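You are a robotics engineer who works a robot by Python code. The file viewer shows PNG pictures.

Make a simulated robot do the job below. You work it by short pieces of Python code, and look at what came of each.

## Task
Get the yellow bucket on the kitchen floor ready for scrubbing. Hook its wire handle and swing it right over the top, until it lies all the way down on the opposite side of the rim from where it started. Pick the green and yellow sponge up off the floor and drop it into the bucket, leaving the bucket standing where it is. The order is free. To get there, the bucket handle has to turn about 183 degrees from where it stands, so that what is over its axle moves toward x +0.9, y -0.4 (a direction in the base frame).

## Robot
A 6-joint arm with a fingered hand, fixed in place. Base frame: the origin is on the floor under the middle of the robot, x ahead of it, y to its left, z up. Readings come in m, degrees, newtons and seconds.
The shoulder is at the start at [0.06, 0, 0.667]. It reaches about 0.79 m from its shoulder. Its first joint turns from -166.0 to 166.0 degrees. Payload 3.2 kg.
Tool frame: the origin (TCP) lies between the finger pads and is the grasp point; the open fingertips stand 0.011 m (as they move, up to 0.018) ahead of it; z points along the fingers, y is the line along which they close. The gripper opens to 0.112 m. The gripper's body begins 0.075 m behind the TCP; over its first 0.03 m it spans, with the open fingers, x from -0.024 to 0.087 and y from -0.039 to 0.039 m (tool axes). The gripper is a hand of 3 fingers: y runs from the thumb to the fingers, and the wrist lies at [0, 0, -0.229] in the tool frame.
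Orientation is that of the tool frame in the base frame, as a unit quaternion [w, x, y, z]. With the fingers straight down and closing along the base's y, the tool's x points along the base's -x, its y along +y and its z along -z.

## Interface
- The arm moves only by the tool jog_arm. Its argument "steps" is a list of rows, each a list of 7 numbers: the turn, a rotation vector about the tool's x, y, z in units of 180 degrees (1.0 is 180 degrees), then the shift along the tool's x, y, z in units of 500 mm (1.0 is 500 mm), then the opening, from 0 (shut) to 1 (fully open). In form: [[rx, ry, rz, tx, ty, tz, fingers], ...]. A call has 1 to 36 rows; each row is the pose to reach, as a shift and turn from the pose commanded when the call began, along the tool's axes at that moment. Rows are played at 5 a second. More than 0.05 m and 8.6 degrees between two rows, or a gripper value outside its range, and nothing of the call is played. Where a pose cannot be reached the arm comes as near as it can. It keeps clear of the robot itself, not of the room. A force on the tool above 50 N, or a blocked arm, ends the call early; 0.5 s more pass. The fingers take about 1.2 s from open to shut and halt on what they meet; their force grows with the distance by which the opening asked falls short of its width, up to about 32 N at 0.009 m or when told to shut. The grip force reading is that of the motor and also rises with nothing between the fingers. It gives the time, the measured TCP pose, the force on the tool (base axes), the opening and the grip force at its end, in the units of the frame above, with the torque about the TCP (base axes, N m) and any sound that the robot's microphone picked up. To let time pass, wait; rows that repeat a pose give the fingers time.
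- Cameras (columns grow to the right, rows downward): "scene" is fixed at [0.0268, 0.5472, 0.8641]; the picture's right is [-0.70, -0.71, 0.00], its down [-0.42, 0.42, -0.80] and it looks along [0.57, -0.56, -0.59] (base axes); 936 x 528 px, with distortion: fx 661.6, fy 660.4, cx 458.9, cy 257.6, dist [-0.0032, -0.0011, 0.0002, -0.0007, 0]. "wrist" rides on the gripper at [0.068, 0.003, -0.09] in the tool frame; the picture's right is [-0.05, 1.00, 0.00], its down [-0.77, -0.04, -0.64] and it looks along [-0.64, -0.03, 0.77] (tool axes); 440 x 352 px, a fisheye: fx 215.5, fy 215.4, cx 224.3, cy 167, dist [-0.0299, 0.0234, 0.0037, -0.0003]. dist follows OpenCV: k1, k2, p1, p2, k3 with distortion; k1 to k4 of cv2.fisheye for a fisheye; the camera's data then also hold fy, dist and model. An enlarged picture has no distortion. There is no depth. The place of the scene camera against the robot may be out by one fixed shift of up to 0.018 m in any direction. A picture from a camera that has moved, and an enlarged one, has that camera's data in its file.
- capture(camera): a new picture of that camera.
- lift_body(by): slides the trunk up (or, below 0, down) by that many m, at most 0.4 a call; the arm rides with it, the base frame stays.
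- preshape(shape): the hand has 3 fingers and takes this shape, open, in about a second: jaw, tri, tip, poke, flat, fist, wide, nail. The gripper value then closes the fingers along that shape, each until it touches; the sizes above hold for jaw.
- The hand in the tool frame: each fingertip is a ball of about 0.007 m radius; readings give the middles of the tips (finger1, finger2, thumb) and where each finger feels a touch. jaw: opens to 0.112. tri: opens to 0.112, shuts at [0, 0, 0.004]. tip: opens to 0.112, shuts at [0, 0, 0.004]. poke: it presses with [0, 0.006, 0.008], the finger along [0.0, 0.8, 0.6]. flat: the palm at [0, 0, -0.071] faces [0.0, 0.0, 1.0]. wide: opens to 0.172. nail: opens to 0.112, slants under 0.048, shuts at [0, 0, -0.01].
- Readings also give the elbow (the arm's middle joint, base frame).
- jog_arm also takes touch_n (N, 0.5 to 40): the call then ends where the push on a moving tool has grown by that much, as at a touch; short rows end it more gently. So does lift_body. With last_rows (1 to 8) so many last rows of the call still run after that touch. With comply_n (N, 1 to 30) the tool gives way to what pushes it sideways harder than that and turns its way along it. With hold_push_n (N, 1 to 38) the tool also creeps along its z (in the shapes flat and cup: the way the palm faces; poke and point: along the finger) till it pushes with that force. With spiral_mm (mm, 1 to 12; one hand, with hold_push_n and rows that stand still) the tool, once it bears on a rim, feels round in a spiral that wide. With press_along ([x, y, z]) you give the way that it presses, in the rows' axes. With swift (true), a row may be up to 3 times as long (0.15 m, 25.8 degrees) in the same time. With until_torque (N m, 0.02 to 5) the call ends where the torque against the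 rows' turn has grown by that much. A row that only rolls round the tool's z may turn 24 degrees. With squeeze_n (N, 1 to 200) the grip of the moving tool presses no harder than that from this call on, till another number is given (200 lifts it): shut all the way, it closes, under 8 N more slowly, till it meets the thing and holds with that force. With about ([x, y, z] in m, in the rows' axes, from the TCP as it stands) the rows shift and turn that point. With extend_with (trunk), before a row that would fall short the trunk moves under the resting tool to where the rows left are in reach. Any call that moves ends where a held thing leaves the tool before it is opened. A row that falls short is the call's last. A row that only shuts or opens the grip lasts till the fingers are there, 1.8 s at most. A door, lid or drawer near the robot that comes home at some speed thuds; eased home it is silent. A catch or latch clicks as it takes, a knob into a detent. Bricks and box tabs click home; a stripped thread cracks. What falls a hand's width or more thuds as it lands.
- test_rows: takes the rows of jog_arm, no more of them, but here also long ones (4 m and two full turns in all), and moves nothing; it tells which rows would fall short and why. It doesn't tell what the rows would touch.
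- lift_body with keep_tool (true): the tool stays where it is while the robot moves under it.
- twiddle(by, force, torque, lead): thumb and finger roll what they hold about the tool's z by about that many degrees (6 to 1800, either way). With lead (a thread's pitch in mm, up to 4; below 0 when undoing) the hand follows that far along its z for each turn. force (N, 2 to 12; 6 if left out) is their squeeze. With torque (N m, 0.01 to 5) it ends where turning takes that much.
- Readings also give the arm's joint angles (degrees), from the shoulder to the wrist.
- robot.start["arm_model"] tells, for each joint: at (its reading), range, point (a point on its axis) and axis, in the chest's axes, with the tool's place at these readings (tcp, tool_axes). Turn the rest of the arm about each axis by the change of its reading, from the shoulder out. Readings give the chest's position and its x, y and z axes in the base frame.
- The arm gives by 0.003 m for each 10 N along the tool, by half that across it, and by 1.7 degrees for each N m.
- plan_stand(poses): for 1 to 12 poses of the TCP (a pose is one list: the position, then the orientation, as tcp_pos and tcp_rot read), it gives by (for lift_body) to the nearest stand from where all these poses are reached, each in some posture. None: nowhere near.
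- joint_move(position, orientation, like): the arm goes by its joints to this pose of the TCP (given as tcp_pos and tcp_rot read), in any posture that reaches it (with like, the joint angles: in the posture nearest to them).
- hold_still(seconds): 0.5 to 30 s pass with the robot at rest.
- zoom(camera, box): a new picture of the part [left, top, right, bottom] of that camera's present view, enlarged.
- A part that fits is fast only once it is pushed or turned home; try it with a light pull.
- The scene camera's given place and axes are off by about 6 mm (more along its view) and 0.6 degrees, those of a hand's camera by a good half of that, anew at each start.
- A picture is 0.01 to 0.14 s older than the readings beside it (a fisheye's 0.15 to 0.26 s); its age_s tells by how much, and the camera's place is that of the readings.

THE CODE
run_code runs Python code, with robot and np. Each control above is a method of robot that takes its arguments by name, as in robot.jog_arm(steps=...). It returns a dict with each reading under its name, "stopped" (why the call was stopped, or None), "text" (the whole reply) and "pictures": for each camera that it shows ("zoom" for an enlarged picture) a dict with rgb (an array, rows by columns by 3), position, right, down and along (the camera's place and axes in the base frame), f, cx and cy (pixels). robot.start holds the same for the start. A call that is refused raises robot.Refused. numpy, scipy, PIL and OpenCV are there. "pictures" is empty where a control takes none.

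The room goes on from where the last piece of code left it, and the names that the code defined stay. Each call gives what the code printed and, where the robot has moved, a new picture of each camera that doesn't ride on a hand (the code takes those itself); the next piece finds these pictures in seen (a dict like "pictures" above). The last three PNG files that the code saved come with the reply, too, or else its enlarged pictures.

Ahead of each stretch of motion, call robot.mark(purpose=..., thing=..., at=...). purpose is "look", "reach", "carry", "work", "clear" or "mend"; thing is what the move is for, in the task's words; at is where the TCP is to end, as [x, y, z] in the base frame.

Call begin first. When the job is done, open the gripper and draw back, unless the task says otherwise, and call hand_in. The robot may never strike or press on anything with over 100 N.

Request:
begin()

```text
The code runs in /workdir/runs/start0.
clock: 0.0
tcp_pos: [0.442, -0.1469, 0.5919]
tcp_rot: [0.001, 0.001, 1.0, 0.0]
ft_force: [-0.5, 0.2, 0.1]
ft_torque: [-0.01, 0.02, -0.02]
width: 0.1121
grip_force: 0.1
shape: jaw
fingertips: [[0.0095, 0.0614, 0.0045], [-0.0095, 0.0628, 0.005], [0.0004, -0.0635, 0.0043]]
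joint angles: [21.2, 26.7, 0.0, 92.0, -20.0, 72.1, -131.2]
elbow: [0.2147, -0.0588, 0.9177]
trunk travel left (down, up): [-0.15, 0.44]
chest position: [-0.0009, 0.0006, 0.6669]
chest axes: [[1.0, -0.0004, 0.0], [0.0004, 1.0, 0.0], [0.0, 0.0, 1.0]]
at 0 s; pictures: scene
```

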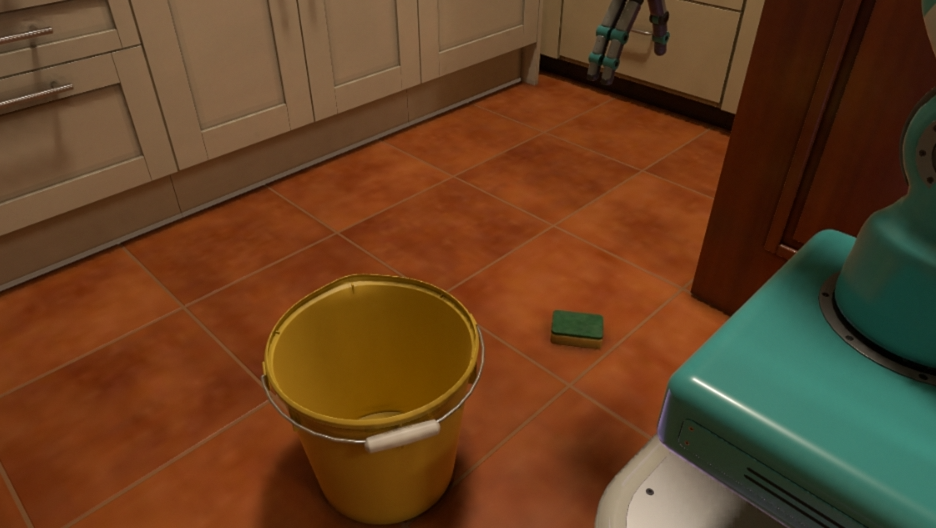

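```python
import pprint
from PIL import Image
s=robot.start
for k,v in s.items():
    if k!='pictures': print(k, v)
for k,v in s['pictures'].items():
    print(k,{a:b for a,b in v.items() if a!='rgb'})
w=robot.capture(camera='wrist')
print({a:b for a,b in w['pictures']['wrist'].items() if a!='rgb'})
W0=w['pictures']['wrist']
Image.fromarray(W0['rgb']).resize((1320,1056),Image.LANCZOS).save('w0.png')
z=robot.zoom(camera='scene',box=[240,255,510,528])
Z0=z['pictures']['zoom']
print({a:b for a,b in Z0.items() if a!='rgb'},Z0['rgb'].shape)
Image.fromarray(Z0['rgb']).save('z0.png')
z=robot.zoom(camera='scene',box=[520,290,640,370])
Z1=z['pictures']['zoom']
print({a:b for a,b in Z1.items() if a!='rgb'},Z1['rgb'].shape)
Image.fromarray(Z1['rgb']).save('z1.png')
```

```text
stopped None
text clock: 0.0
tcp_pos: [0.442, -0.1469, 0.5919]
tcp_rot: [0.001, 0.001, 1.0, 0.0]
ft_force: [-0.5, 0.2, 0.1]
ft_torque: [-0.01, 0.02, -0.02]
width: 0.1121
grip_force: 0.1
shape: jaw
fingertips: [[0.0095, 0.0614, 0.0045], [-0.0095, 0.0628, 0.005], [0.0004, -0.0635, 0.0043]]
joint angles: [21.2, 26.7, 0.0, 92.0, -20.0, 72.1, -131.2]
elbow: [0.2147, -0.0588, 0.9177]
trunk travel left (down, up): [-0.15, 0.44]
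chest position: [-0.0009, 0.0006, 0.6669]
chest axes: [[1.0, -0.0004, 0.0], [0.0004, 1.0, 0.0], [0.0, 0.0, 1.0]]
clock 0.0
tcp_pos [0.442, -0.1469, 0.5919]
tcp_rot [0.001, 0.001, 1.0, 0.0]
ft_force [-0.5, 0.2, 0.1]
ft_torque [-0.01, 0.02, -0.02]
width 0.1121
grip_force 0.1
shape jaw
fingertips [[0.0095, 0.0614, 0.0045], [-0.0095, 0.0628, 0.005], [0.0004, -0.0635, 0.0043]]
joint angles [21.2, 26.7, 0.0, 92.0, -20.0, 72.1, -131.2]
elbow [0.2147, -0.0588, 0.9177]
trunk travel left (down, up) [-0.15, 0.44]
chest position [-0.0009, 0.0006, 0.6669]
chest axes [[1.0, -0.0004, 0.0], [0.0004, 1.0, 0.0], [0.0, 0.0, 1.0]]
arm_model {'at': [21.21, 26.72, 0.0, 91.97, -19.99, 72.12, -131.17], 'range': [[-164.0, 164.0], [-84.0, 118.0], [0.0, 0.0], [2.0, 147.0], [-164.0, 164.0], [-164.0, 164.0], [-172.0, 172.0]], 'point': [[0.06, 0.0, -0.1522], [0.06, 0.0, 0.0001], [0.0972, -0.0145, 0.0793], [0.2122, -0.0591, 0.249], [0.2958, -0.0915, 0.2386], [0.441, -0.1479, 0.1533], [0.4411, -0.1479, 0.0833]], 'axis': [[0.0, 0.0, -1.0], [0.3618, 0.9323, 0.0], [0.0, 0.0, 0.0], [0.3618, 0.9323, 0.0], [0.8178, -0.3173, -0.4802], [0.5709, 0.6514, -0.4998], [0.0003, 0.0003, -1.0]], 'slides': [False, False, False, False, False, False, False], 'tcp': [0.4411, -0.1478, -0.0755], 'tool_axes': [[-1.0, 0.0011, -0.0003], [0.0011, 1.0, 0.0003], [0.0003, 0.0003, -1.0]]}
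scene {'position': array([0.0268, 0.5472, 0.8641]), 'right': array([-0.7001, -0.714 ,  0.    ]), 'down': array([-0.4246,  0.4164, -0.804 ]), 'along': array([ 0.574 , -0.5629, -0.5947]), 'f': 661.6, 'cx': 458.9, 'cy': 257.6, 'fy': 660.4, 'dist': array([-0.0032, -0.0011,  0.0002, -0.0007,  0.    ]), 'model': 'radial', 'age_s': 0.084}
wrist {'position': array([ 0.3729, -0.1466,  0.6804]), 'right': array([ 4.870e-02,  9.988e-01, -2.000e-04]), 'down': array([ 0.771 , -0.0374,  0.6358]), 'along': array([ 0.635 , -0.0311, -0.7719]), 'f': 215.5, 'cx': 224.3, 'cy': 167.0, 'fy': 215.4, 'dist': array([-0.0299,  0.0234,  0.0037, -0.0003]), 'model': 'fisheye', 'age_s': 0.227}
{'position': array([ 0.3729, -0.1466,  0.6804]), 'right': array([ 4.870e-02,  9.988e-01, -2.000e-04]), 'down': array([ 0.771 , -0.0374,  0.6358]), 'along': array([ 0.635 , -0.0311, -0.7719]), 'f': 215.5, 'cx': 224.3, 'cy': 167.0, 'fy': 215.4, 'dist': array([-0.0299,  0.0234,  0.0037, -0.0003]), 'model': 'fisheye', 'age_s': 0.227}
{'position': array([0.0268, 0.5472, 0.8641]), 'right': array([-0.7001, -0.714 ,  0.    ]), 'down': array([-0.4246,  0.4164, -0.804 ]), 'along': array([ 0.574 , -0.5629, -0.5947]), 'f': 1271.1, 'cx': 628.9, 'cy': 4.9, 'age_s': 0.084} (526, 936, 3)
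{'position': array([0.0268, 0.5472, 0.8641]), 'right': array([-0.7001, -0.714 ,  0.    ]), 'down': array([-0.4246,  0.4164, -0.804 ]), 'along': array([ 0.574 , -0.5629, -0.5947]), 'f': 4337.8, 'cx': -326.7, 'cy': -213.1, 'age_s': 0.084} (526, 936, 3)
at 0 s; pictures: w0.png, z0.png, z1.png
```

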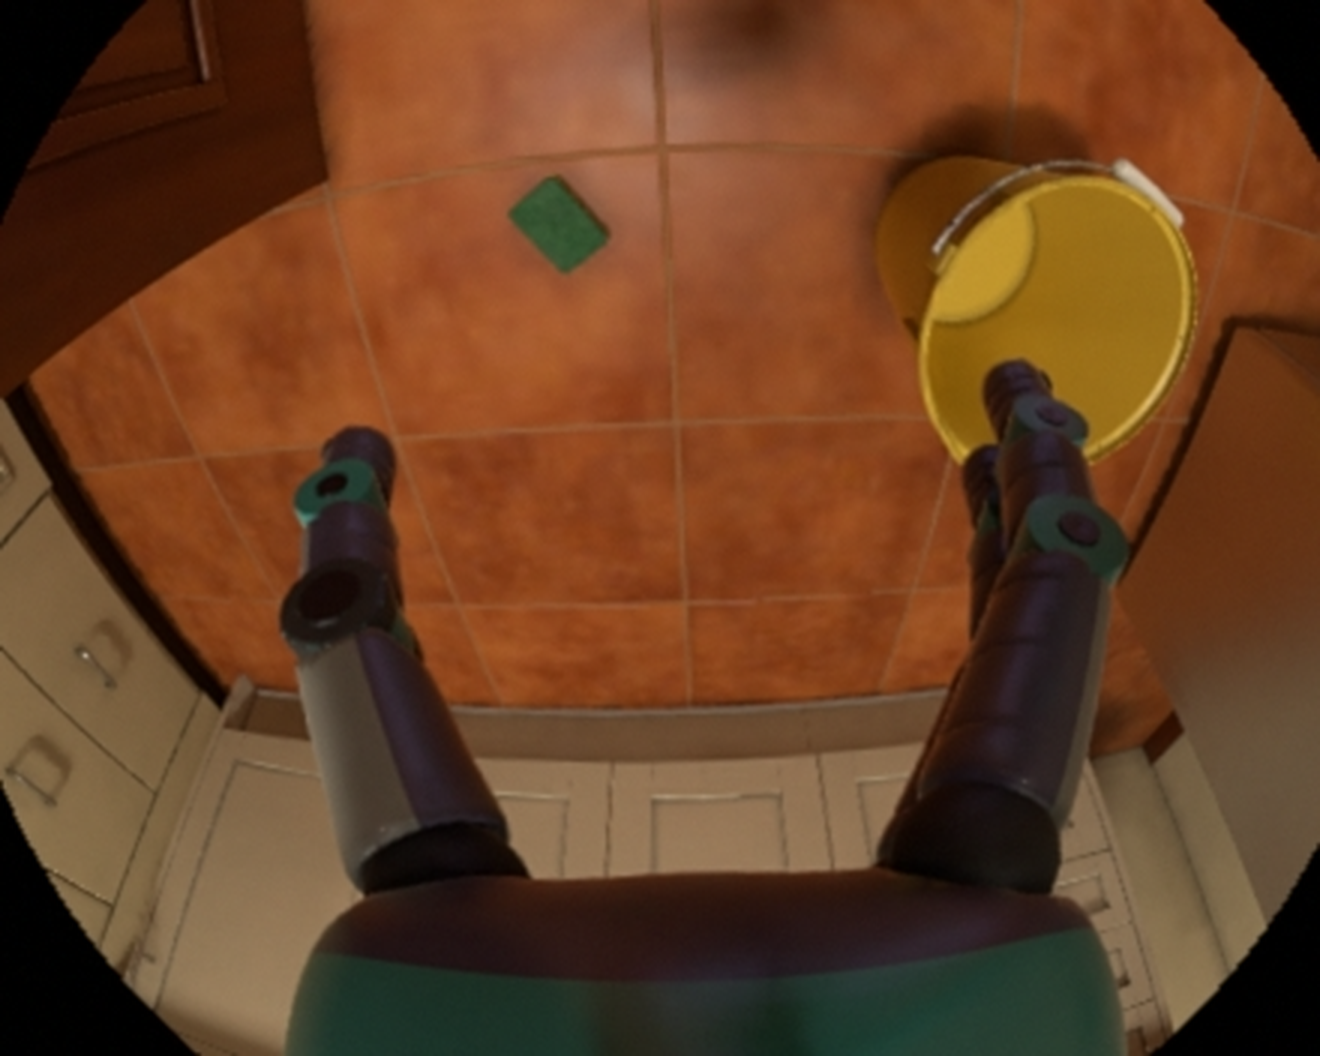

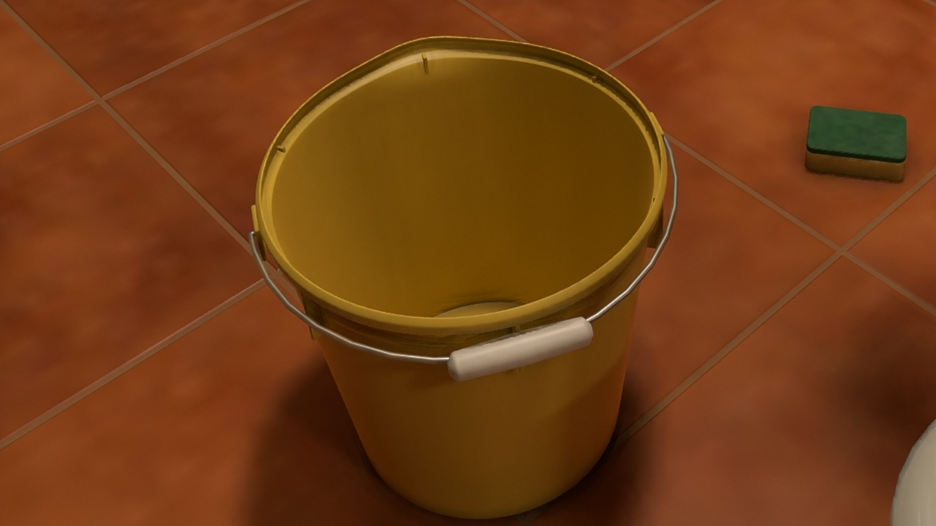

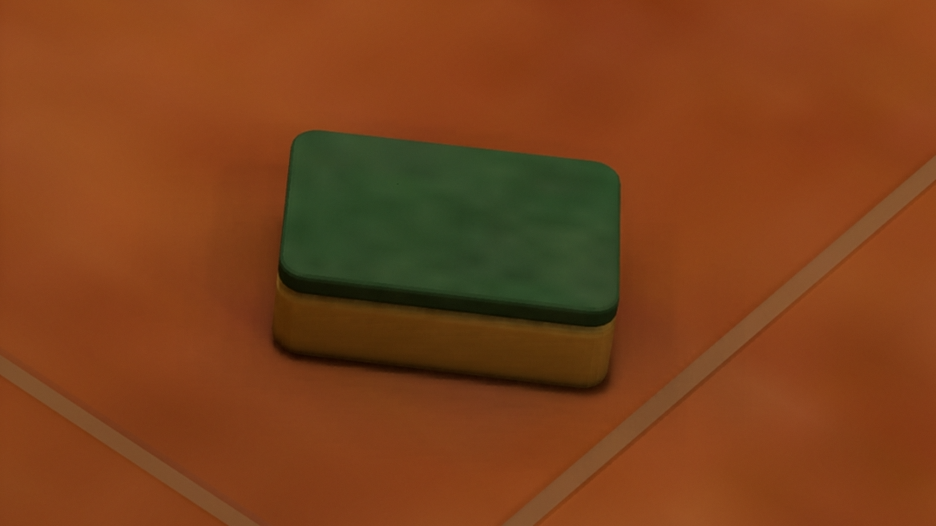

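```python
import cv2
from scipy.spatial.transform import Rotation as Rot
def ray(c,u,v):
    m=c.get('model'); fy=c.get('fy',c['f'])
    K=np.array([[c['f'],0,c['cx']],[0,fy,c['cy']],[0,0,1.]])
    p=np.array([[[u,v]]],float)
    if m=='fisheye':
        x,y=cv2.fisheye.undistortPoints(p,K,np.array(c['dist'],float)).ravel()
    elif m=='radial':
        x,y=cv2.undistortPoints(p,K,np.array(c['dist'],float)).ravel()
    else:
        x,y=(u-c['cx'])/c['f'],(v-c['cy'])/fy
    d=x*np.array(c['right'])+y*np.array(c['down'])+np.array(c['along'])
    return np.array(c['position'],float),d/np.linalg.norm(d)
def proj(c,P):
    P=np.atleast_2d(P)-np.array(c['position'])
    Q=np.c_[P@c['right'],P@c['down'],P@c['along']]
    m=c.get('model'); fy=c.get('fy',c['f'])
    if m=='fisheye':
        r=np.hypot(Q[:,0],Q[:,1]); th=np.arctan2(r,Q[:,2]); k=c['dist']
        td=th*(1+k[0]*th**2+k[1]*th**4+k[2]*th**6+k[3]*th**8)
        x=Q[:,0]/r*td; y=Q[:,1]/r*td
    else:
        x=Q[:,0]/Q[:,2]; y=Q[:,1]/Q[:,2]
        if m=='radial':
            k=c['dist']; r2=x*x+y*y; g=1+k[0]*r2+k[1]*r2*r2
            x,y=x*g+2*k[2]*x*y+k[3]*(r2+2*x*x), y*g+k[2]*(r2+2*y*y)+2*k[3]*x*y
    return np.c_[c['f']*x+c['cx'],fy*y+c['cy']]
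def onz(c,u,v,z=0):
    o,d=ray(c,u,v); return o+d*(z-o[2])/d[2]
def tri(*rs):
    A=np.zeros((3,3));b=np.zeros(3)
    for o,d in rs:
        M=np.eye(3)-np.outer(d,d);A+=M;b+=M@o
    p=np.linalg.solve(A,b)
    return p,[round(float(np.linalg.norm(np.cross(p-o,d))),4) for o,d in rs]
S0=robot.start['pictures']['scene']
np.set_printoptions(precision=4,suppress=True)
def w3(u,v): return ((u+.5)/3-.5,(v+.5)/3-.5)
for a,b in [((571,386),(662,149)),((553,225),(677,422)) ,((691,293),(328,189)),((336,233),(955,419))]:
    print(onz(S0,*a),onz(W0,*w3(*b)))
Z2=robot.zoom(camera='scene',box=[245,345,335,435])['pictures']['zoom']
Z3=robot.zoom(camera='scene',box=[425,300,515,400])['pictures']['zoom']
WZ=robot.zoom(camera='wrist',box=[285,40,410,165])['pictures']['zoom']
for n,z in [('a',Z2),('b',Z3),('c',WZ)]:
    Image.fromarray(z['rgb']).save(n+'.png'); print({a:b for a,b in z.items() if a!='rgb'},z['rgb'].shape)
```

```text
[ 0.4556 -0.1465  0.    ] [ 0.4673 -0.1635  0.    ]
[ 0.798  -0.5194  0.    ] [ 0.804  -0.1639  0.    ]
[ 0.4405 -0.5249  0.    ] [ 0.4565 -0.5416  0.    ]
[ 1.1282 -0.1349  0.    ] [0.8086 0.2042 0.    ]
{'position': array([0.0268, 0.5472, 0.8641]), 'right': array([-0.7001, -0.714 ,  0.    ]), 'down': array([-0.4246,  0.4164, -0.804 ]), 'along': array([ 0.574 , -0.5629, -0.5947]), 'f': 3855.9, 'cx': 1451.9, 'cy': -510.3, 'age_s': 0.084} (526, 936, 3)
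{'position': array([0.0268, 0.5472, 0.8641]), 'right': array([-0.7001, -0.714 ,  0.    ]), 'down': array([-0.4246,  0.4164, -0.804 ]), 'along': array([ 0.574 , -0.5629, -0.5947]), 'f': 3473.1, 'cx': 409.6, 'cy': -223.3, 'age_s': 0.084} (526, 936, 3)
{'position': array([ 0.3729, -0.1466,  0.6804]), 'right': array([ 0.0487,  0.9988, -0.0002]), 'down': array([ 0.771 , -0.0374,  0.6358]), 'along': array([ 0.635 , -0.0311, -0.7719]), 'f': 389.1, 'cx': -113.0, 'cy': 410.9, 'age_s': 0.227} (440, 440, 3)
at 0 s; pictures: a.png, b.png, c.png
```

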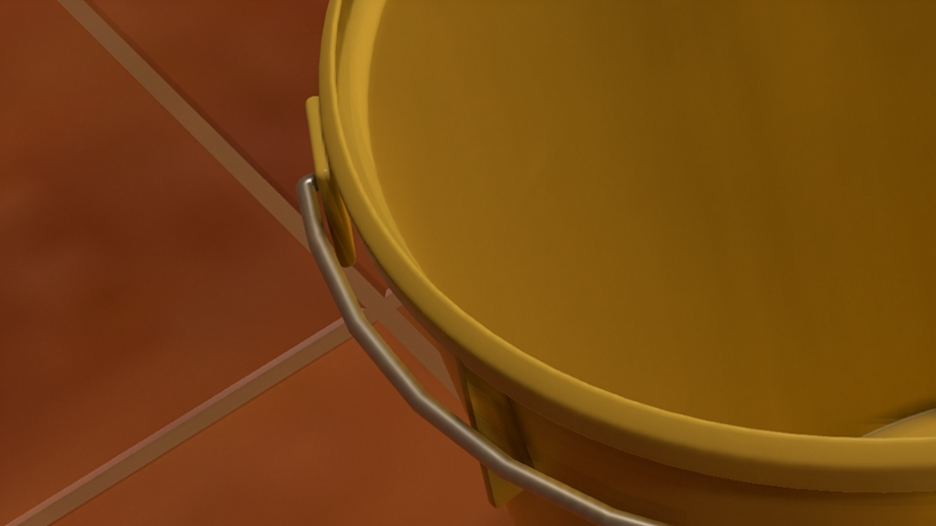

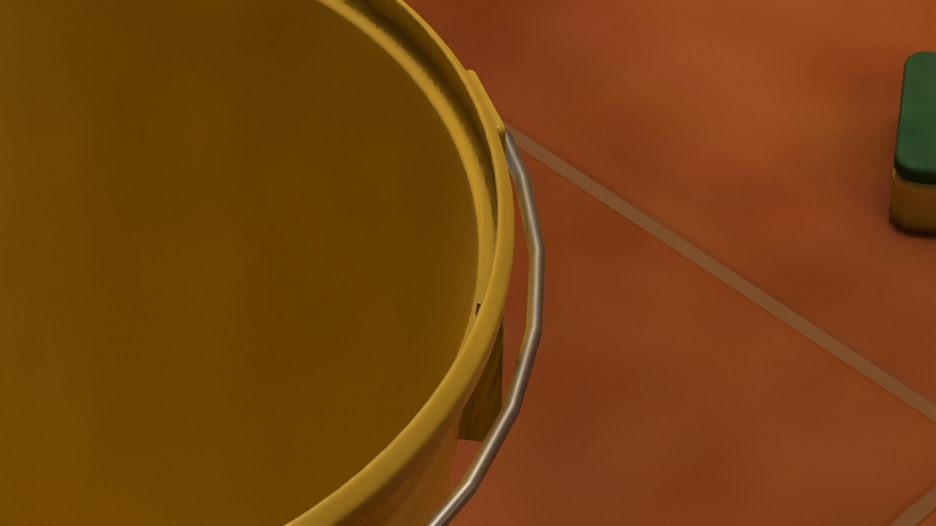

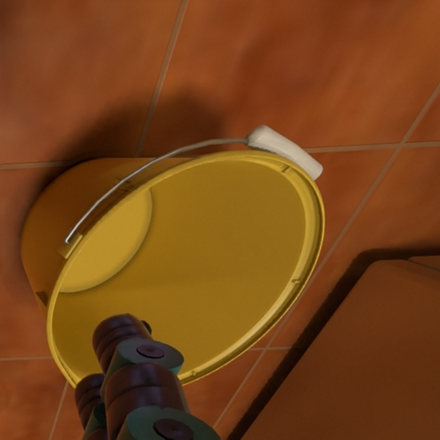

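```python
def save(z,n,sc=1):
    im=Image.fromarray(z['rgb'])
    if sc!=1: im=im.resize((int(im.width*sc),int(im.height*sc)),Image.LANCZOS)
    im.save(n)
# top-down rectification of both on the floor
def ortho(c,xr,yr,z,res):
    xs=np.arange(xr[1],xr[0],-res); ys=np.arange(yr[1],yr[0],-res)
    X,Y=np.meshgrid(xs,ys,indexing='ij')
    uv=proj(c,np.c_[X.ravel(),Y.ravel(),np.full(X.size,z)]).astype(np.float32)
    return cv2.remap(c['rgb'],uv[:,0].reshape(X.shape),uv[:,1].reshape(X.shape),cv2.INTER_CUBIC)
A=ortho(S0,(0.2,1.3),(-0.7,0.7),0,0.001);B=ortho(W0,(0.2,1.3),(-0.7,0.7),0,0.001)
Image.fromarray(A).save('a.png');Image.fromarray(B).save('b.png')
WZ2=robot.zoom(camera='wrist',box=[355,45,405,95])['pictures']['zoom']
save(WZ2,'c.png',2)
```

```text
at 0 s; pictures: a.png, b.png, c.png
```

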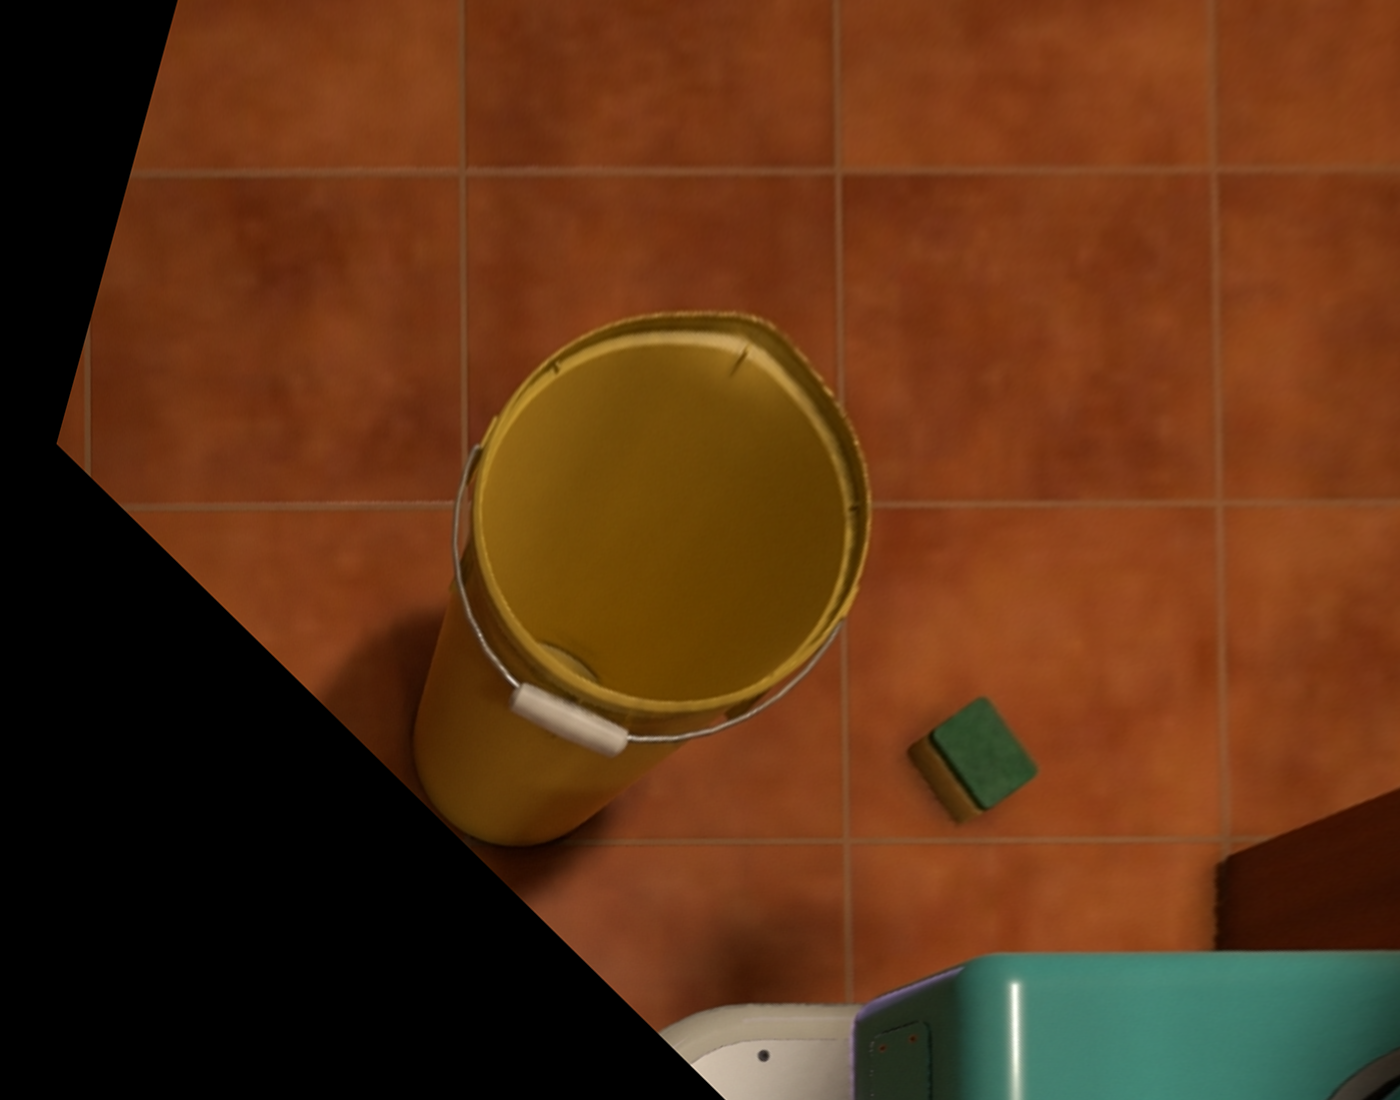

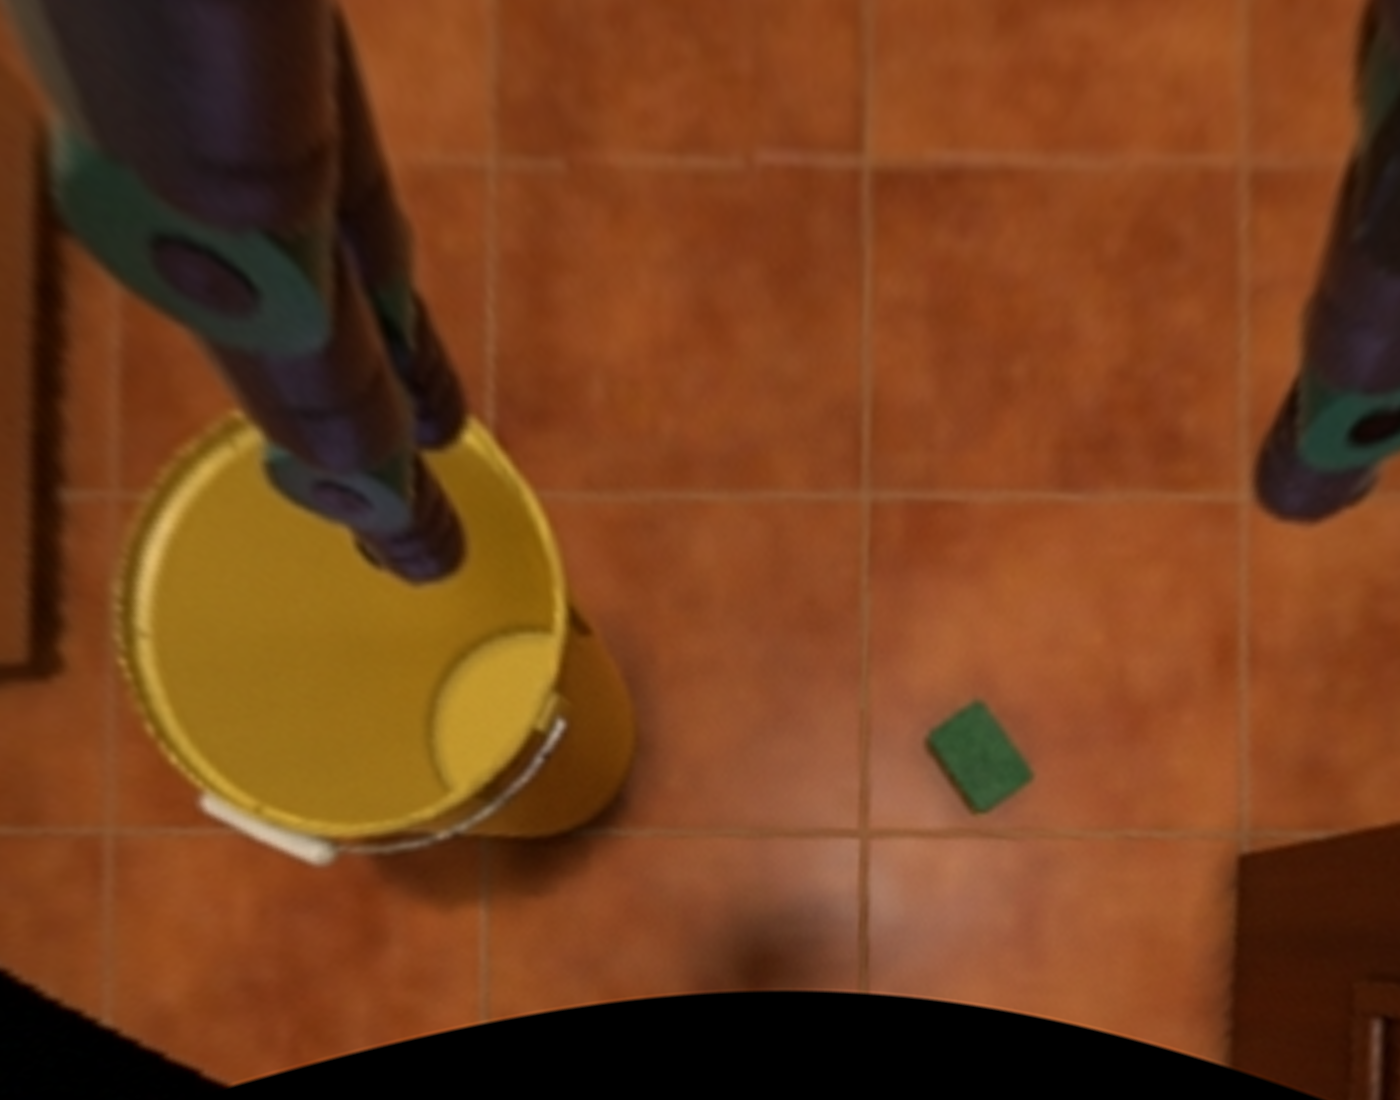

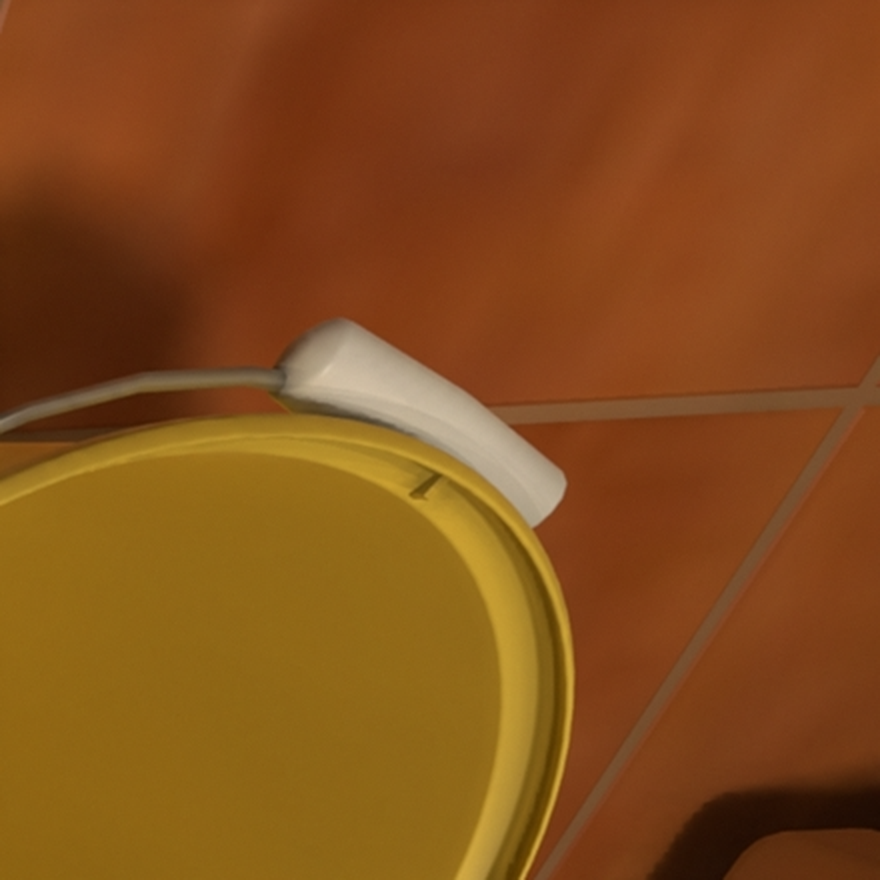

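```python
from scipy.optimize import least_squares
def o2w(c,r): return np.array([1.3-r*.001,0.7-c*.001,0])
gA={(2,1):(464,173),(2,0):(838,171),(2,-1):(1215,169),(1,-1):(1220,504),(0,0):(847,841),(0,-1):(1225,839),(1,2):(88,508)}
gB={(2,1):(491,163),(2,0):(866,159),(2,-1):(1243,161),(1,-1):(1243,496),(0,0):(865,833),(0,-1):(1245,835),(1,2):(112,495),(1,0):(866,496),(0,2):(108,831),(0,1):(486,831)}
obsS=[(k,proj(S0,o2w(*v))[0]) for k,v in gA.items()]
obsW=[(k,proj(W0,o2w(*v))[0]) for k,v in gB.items()]
def adjS(c,d):
    c=dict(c);R=Rot.from_rotvec(d[3:6]).as_matrix()
    c['position']=np.array(c['position'])+d[:3]
    for k in('right','down','along'): c[k]=R@np.array(c[k])
    return c
def adjW(c,d):
    # correction in the camera's own axes
    c=dict(c);M=np.c_[c['right'],c['down'],c['along']]
    c['position']=np.array(c['position'])+M@d[:3]
    M2=M@Rot.from_rotvec(d[3:6]).as_matrix()
    c['right'],c['down'],c['along']=M2.T
    return c
def gp(g,k):
    c,s=np.cos(g[4]),np.sin(g[4]);a,b=k[0]*g[2],k[1]*g[3]
    return np.array([g[0]+c*a-s*b,g[1]+s*a+c*b,0])
def res(p):
    S=adjS(S0,p[:6]);W=adjW(W0,p[6:12]);g=p[12:17];r=[]
    for k,uv in obsS: r+=list((proj(S,gp(g,k))[0]-uv)/0.7)
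    for k,uv in obsW: r+=list((proj(W,gp(g,k))[0]-uv)/0.4)
    r+=list(p[:3]/0.011)+list(p[3:6]/0.007)+list(p[6:9]/0.0025)+list(p[9:12]/0.004)
    return np.array(r)
p0=np.r_[np.zeros(12),0.467,-0.165,0.336,0.378,0]
f=least_squares(res,p0);P=f.x;print(P,np.round(f.fun,1))
dS,dW=P[:6],P[6:12]
S=lambda c:adjS(c,dS); W=lambda c:adjW(c,dW)
def h2(u,v): return ((u+.5)/2-.5,(v+.5)/2-.5)
print('wire into grip (right end)',tri(ray(S(Z0),589,321),ray(W(WZ2),*h2(284,380))))
print('right pivot',tri(ray(S(Z3),505,133),ray(W(WZ),67,242)))
```

```text
[ 0.0079 -0.0099 -0.0017 -0.0017 -0.0067 -0.006   0.0005  0.0002 -0.0009
 -0.0044  0.0031 -0.0004  0.4698 -0.1627  0.3387  0.3795 -0.0004] [-0.7  0.   0.8 -0.3  0.4  0.1 -0.3 -0.1 -0.2 -0.  -0.1  0.2  0.2  0.
  0.3  1.  -0.3 -0.4 -0.4  0.2 -0.6 -0.2  0.2 -0.   0.8  0.6  0.3  0.1
  0.3  0.1 -0.2 -0.2 -0.1 -0.8  0.7 -0.9 -0.2 -0.2 -1.  -0.9  0.2  0.1
 -0.4 -1.1  0.8 -0.1]
wire into grip (right end) (array([0.4252, 0.19  , 0.2396]), [0.0019, 0.0019])
right pivot (array([0.506 , 0.0397, 0.247 ]), [0.0022, 0.0022])
at 0 s; pictures: none, as the robot has not moved
```

```python
for z in (0.24,0.247,0.255):
    L=onz(S(Z2),305,183,z);Rr=onz(S(Z3),503,128,z);print(z,L,Rr,(L+Rr)/2,np.linalg.norm(L-Rr),np.degrees(np.arctan2(*(L-Rr)[1::-1])))
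    print('  grip',onz(S(Z0),455,366,z-.007),onz(S(Z0),586,331,z-.007))
Z4=robot.zoom(camera='scene',box=[350,400,455,465])['pictures']['zoom'];save(Z4,'a.png')
WZ3=robot.zoom(camera='wrist',box=[295,60,335,100])['pictures']['zoom'];save(WZ3,'b.png',2)
Z5=robot.zoom(camera='scene',box=[290,255,440,325])['pictures']['zoom'];save(Z5,'c.png')
```

```text
0.24 [0.636  0.2989 0.24  ] [0.5105 0.033  0.24  ] [0.5732 0.166  0.24  ] 0.2940135902718564 64.73680501678241
  grip [0.4594 0.2671 0.233 ] [0.4228 0.1928 0.233 ]
0.247 [0.6292 0.3016 0.247 ] [0.5052 0.0387 0.247 ] [0.5672 0.1702 0.247 ] 0.2907067870307189 64.73680501678241
  grip [0.4547 0.2701 0.24  ] [0.4185 0.1966 0.24  ]
0.255 [0.6215 0.3047 0.255 ] [0.499  0.0452 0.255 ] [0.5603 0.1749 0.255 ] 0.28692758332656176 64.7368050167824
  grip [0.4493 0.2735 0.248 ] [0.4136 0.201  0.248 ]
at 0 s; pictures: a.png, b.png, c.png
```

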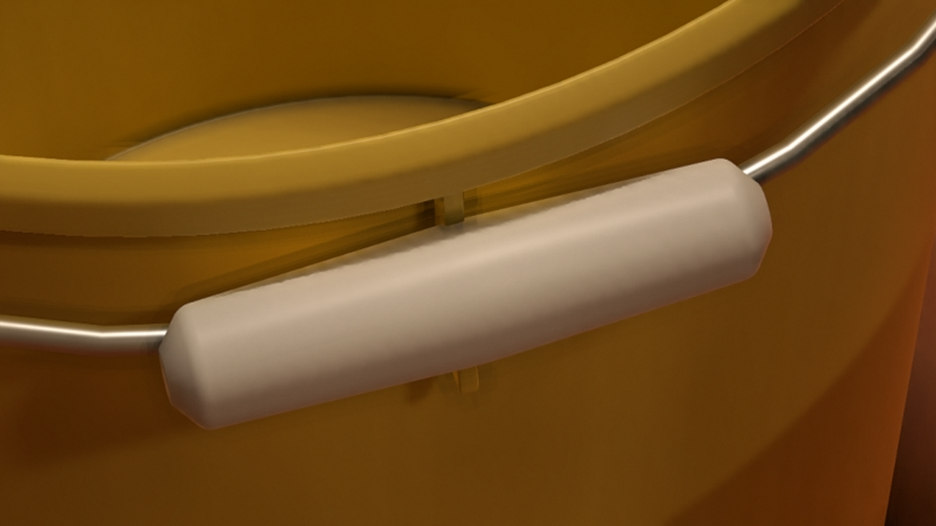

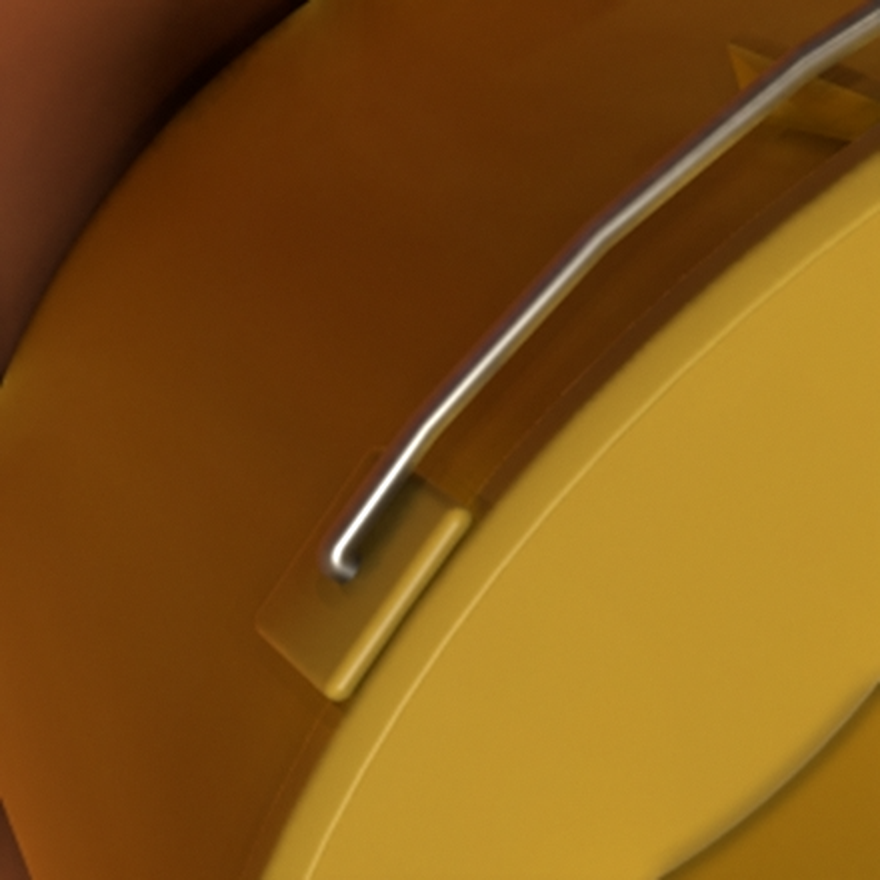

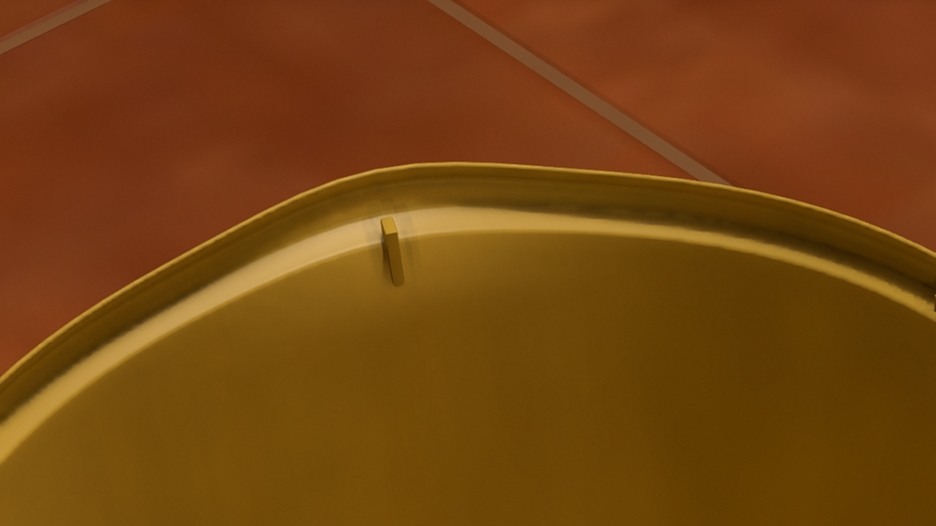

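```python
# handle model: centre, yaw of swing direction, half width, reach, tilt
wirepts=[('S',Z2,[(305,190),(318,245),(357,325),(420,402),(510,470),(620,520)]),
 ('S',Z3,[(509,140),(526,182),(538,253),(535,333),(512,410),(472,485)]),
 ('S',Z4,[(5,326),(105,339),(160,338),(752,174),(795,148),(915,52)]),
 ('W',WZ3,[h2(*p) for p in [(338,562),(425,432),(601,240),(803,68),(875,20)]]),
 ('W',WZ2,[h2(*p) for p in [(5,421),(60,404),(155,380),(230,376),(280,381)]])]
rimpts=[('S',Z2,[(325,30),(319,80),(326,140)]),
 ('S',Z3,[(430,25),(458,62),(512,195),(514,240),(506,295)]),
 ('W',WZ2,[h2(*p) for p in [(100,440),(240,415),(330,417),(440,449),(530,522),(570,610),(572,720),(548,820)]]),
 ('W',WZ,[(47,310),(52,345),(68,382),(240,355),(280,316),(310,266)])]
def hframe(q):
    C=np.array(q[:3]);u=np.array([np.cos(q[3]),np.sin(q[3]),0]);a=np.array([-u[1],u[0],0]);return C,u,a
def wire(q,th=None,n=400):
    C,u,a=hframe(q);th=q[6] if th is None else th
    ph=np.linspace(0,np.pi,n)[:,None]
    e=-u*np.cos(th)+np.array([0,0,1])*np.sin(th)
    return C+a*q[4]*np.cos(ph)+e*q[5]*np.sin(ph)
def cd(uv,p):
    a=uv[:-1];b=uv[1:];t=np.clip(((p-a)*(b-a)).sum(1)/((b-a)**2).sum(1),0,1)
    d=a+(b-a)*t[:,None]-p;i=np.argmin((d**2).sum(1));e=(b-a)[i]
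    return np.sign(e[0]*d[i,1]-e[1]*d[i,0])*np.hypot(*d[i])
def res2(p):
    r=list(res(p[:17]));q=p[17:]
    cam=lambda t,c:adjS(c,p[:6]) if t=='S' else adjW(c,p[6:12])
    Wr=wire(q)
    for t,c,pts in wirepts:
        c=cam(t,c);uv=proj(c,Wr);sc=c['f']/0.8*0.0007
        if t=='W': sc*=1.5
        r+=[cd(uv,np.array(x,float))/sc for x in pts]
    ph=np.linspace(0,2*np.pi,500)
    rim=np.c_[q[0]+q[7]*np.cos(ph),q[1]+q[7]*np.sin(ph),np.full(500,q[8])]
    for t,c,pts in rimpts:
        c=cam(t,c);uv=proj(c,rim);sc=c['f']/0.8*0.0015
        r+=[cd(uv,np.array(x,float))/sc for x in pts]
    r+=list((proj(cam('S',Z2),Wr[0])[0]-[305,185])/4)
    r+=list((proj(cam('W',WZ3),Wr[-1])[0]-h2(338,565))/2)
    r+=list((proj(cam('S',Z4),wire(q,n=3)[1])[0]-[466,290])/10)
    return np.array(r)
q0=[0.567,0.17,0.247,np.radians(-25.3),0.145,0.145,-0.03,0.137,0.26]
f=least_squares(res2,np.r_[P,q0]);P2=f.x;q=P2[17:];print(P2[:17]);print(q,np.degrees(q[[3,6]]));print(np.round(f.fun[46:],1))
cov=np.linalg.inv(f.jac.T@f.jac);print(np.sqrt(np.diag(cov))[17:])
dS,dW=P2[:6],P2[6:12]
print('grip centre',wire(q,n=3)[1])
im=Z0['rgb'].copy()
ph=np.linspace(0,2*np.pi,200);rim=np.c_[q[0]+q[7]*np.cos(ph),q[1]+q[7]*np.sin(ph),np.full(200,q[8])]
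for pts,col in[(wire(q,n=60),(0,255,255)),(rim,(255,0,0)),(wire(q,q[6]+np.radians(183),60),(0,255,0))]:
    for u,v in proj(S(Z0),pts): cv2.circle(im,(int(round(u)),int(round(v))),1,col,-1)
Image.fromarray(im).resize((1404,789)).save('a.png')
print('sponge')
WZ4=robot.zoom(camera='wrist',box=[160,50,212,100])['pictures']['zoom'];save(WZ4,'b.png',2)
```

```text
[ 0.0109 -0.0049  0.0011 -0.0021 -0.0045 -0.0072  0.0002 -0.0002 -0.0007
 -0.0052  0.0059  0.0008  0.4706 -0.1602  0.339   0.3801 -0.0005]
[ 0.5711  0.1729  0.2462 -0.4446  0.1462  0.1456 -0.0568  0.1401  0.2594] [-25.4756  -3.2543]
[ 0.4 -0.1 -0.3 -0.7 -0.7 -0.  -0.2 -0.4  0.1 -0.2 -0.2 -0.7  1.  -0.2
  0.2  0.3  0.1  0.1  0.8 -0.5 -0.  -0.2  0.4 -0.8  0.3 -0.9 -0.2  0.8
  0.5  0.3  0.6 -0.3  0.2  0.3  0.3  0.4 -0.5  0.1  0.2  0.2 -0.7 -1.1
 -0.3 -0.6 -0.9  4.5 -5.5 -2.2  1.   4.5 -0.7 -0.9 -1.1 -0.6  0.9  0.4]
[0.003  0.003  0.0017 0.0047 0.0007 0.0008 0.0087 0.0007 0.0015]
grip centre [0.4398 0.2354 0.2379]
sponge
at 0 s; pictures: a.png, b.png
```

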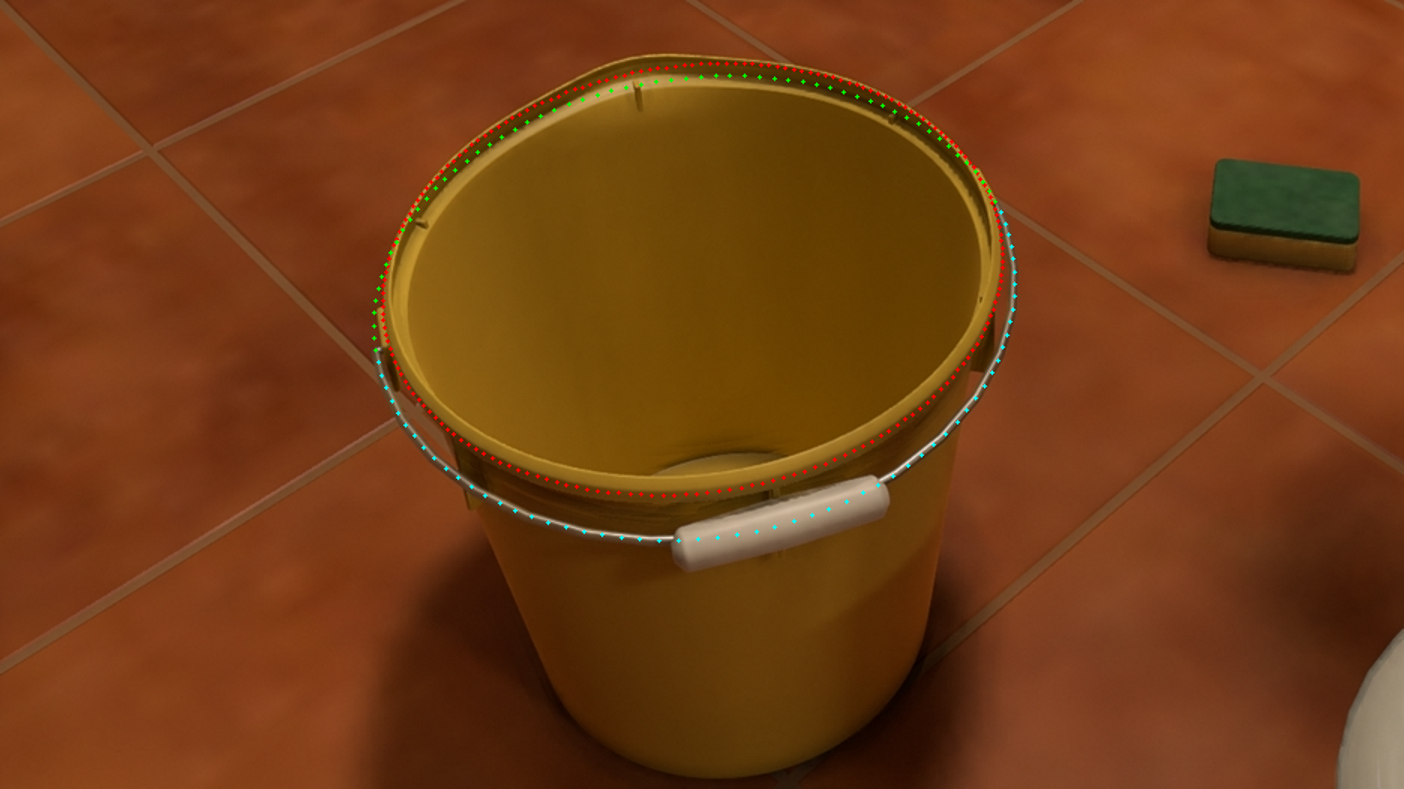

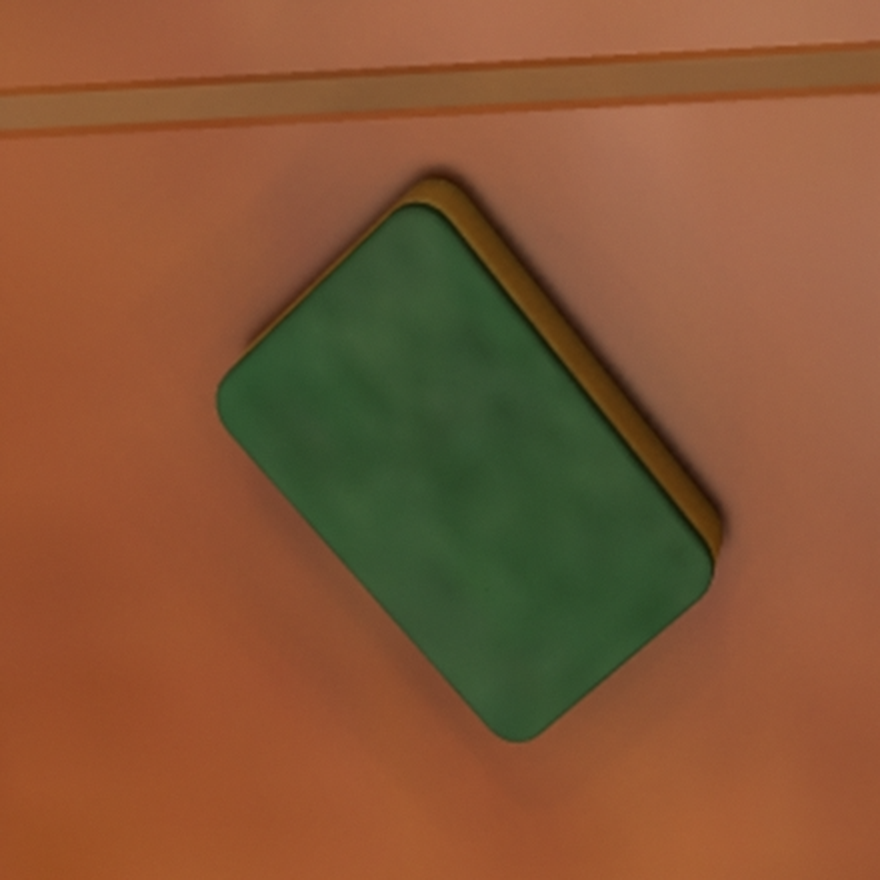

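```python
rimpts=[('S',Z2,[(325,30),(319,80)]),
 ('S',Z3,[(430,25),(458,62)]),('S',Z0,[(290,118),(590,65),(620,83)]),
 ('W',WZ2,[h2(*p) for p in [(530,522),(570,610),(572,720),(548,820)]])]
f=least_squares(res2,P2,loss='soft_l1');P2=f.x;q=P2[17:];print(P2[:17]);print(q,np.degrees(q[[3,6]]));print(np.round(f.fun[46:],1))
dS,dW=P2[:6],P2[6:12]
cs=[]
for a,b in [((295,128),(513,757)),((622,163),(203,398)),((615,315),(414,188)),((277,272),(727,573))]:
    p,e=tri(ray(S(Z1),*a),ray(W(WZ4),*h2(*b)));cs.append(p);print(p,e)
cs=np.array(cs);sp=cs.mean(0);print(sp,[np.linalg.norm(cs[i]-cs[i-1]) for i in range(4)])
lg=(cs[0]-cs[1]+cs[3]-cs[2])/2;print('long axis',np.degrees(np.arctan2(lg[1],lg[0])))
print('bottom',onz(S(Z1),273,350),onz(S(Z1),608,392))
print('grip ends',onz(S(Z4),180,365,0.238),onz(S(Z4),750,218,0.238))
print('grip dia', 128/Z4['f']*np.dot(np.array([0.44,0.235,0.238])-S0['position'],S0['along']))
```

```text
[ 0.0115 -0.006  -0.0009 -0.0029 -0.0056 -0.0068  0.0003  0.     -0.0007
 -0.0068  0.0048 -0.0002  0.4719 -0.1617  0.3392  0.38    0.0002]
[ 0.5709  0.1725  0.2465 -0.4389  0.1459  0.1446 -0.0621  0.1391  0.26  ] [-25.1472  -3.5603]
[ 0.5 -0.  -0.3 -0.6 -0.6 -0.  -0.1 -0.3  0.2 -0.2 -0.2 -0.7  0.9 -0.2
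  0.1  0.3  0.   0.1  0.3 -0.7 -0.  -0.   0.6 -0.6  0.5 -0.9 -0.3  0.7
  0.1 -0.  -0.5 -0.1 -0.4  0.  -0.   0.1 -0.2  0.4 -0.  -0.6 -0.1 -0.5
 -0.6  1.4  0.2]
[ 0.5992 -0.27    0.0312] [0.0012, 0.0012]
[ 0.5209 -0.3226  0.0333] [0.0011, 0.0011]
[ 0.4857 -0.2716  0.03  ] [0.0002, 0.0002]
[ 0.562  -0.2165  0.0324] [0.0003, 0.0003]
[ 0.5419 -0.2701  0.0317] [np.float64(0.06512896643739954), np.float64(0.09433847937963975), np.float64(0.062048116457742025), np.float64(0.0941746026044889)]
long axis 34.87609474525832
bottom [ 0.5622 -0.2195  0.    ] [ 0.4845 -0.2732  0.    ]
grip ends [0.4604 0.2729 0.238 ] [0.4221 0.197  0.238 ]
grip dia 0.01882649025080073
at 0 s; pictures: none, as the robot has not moved
```

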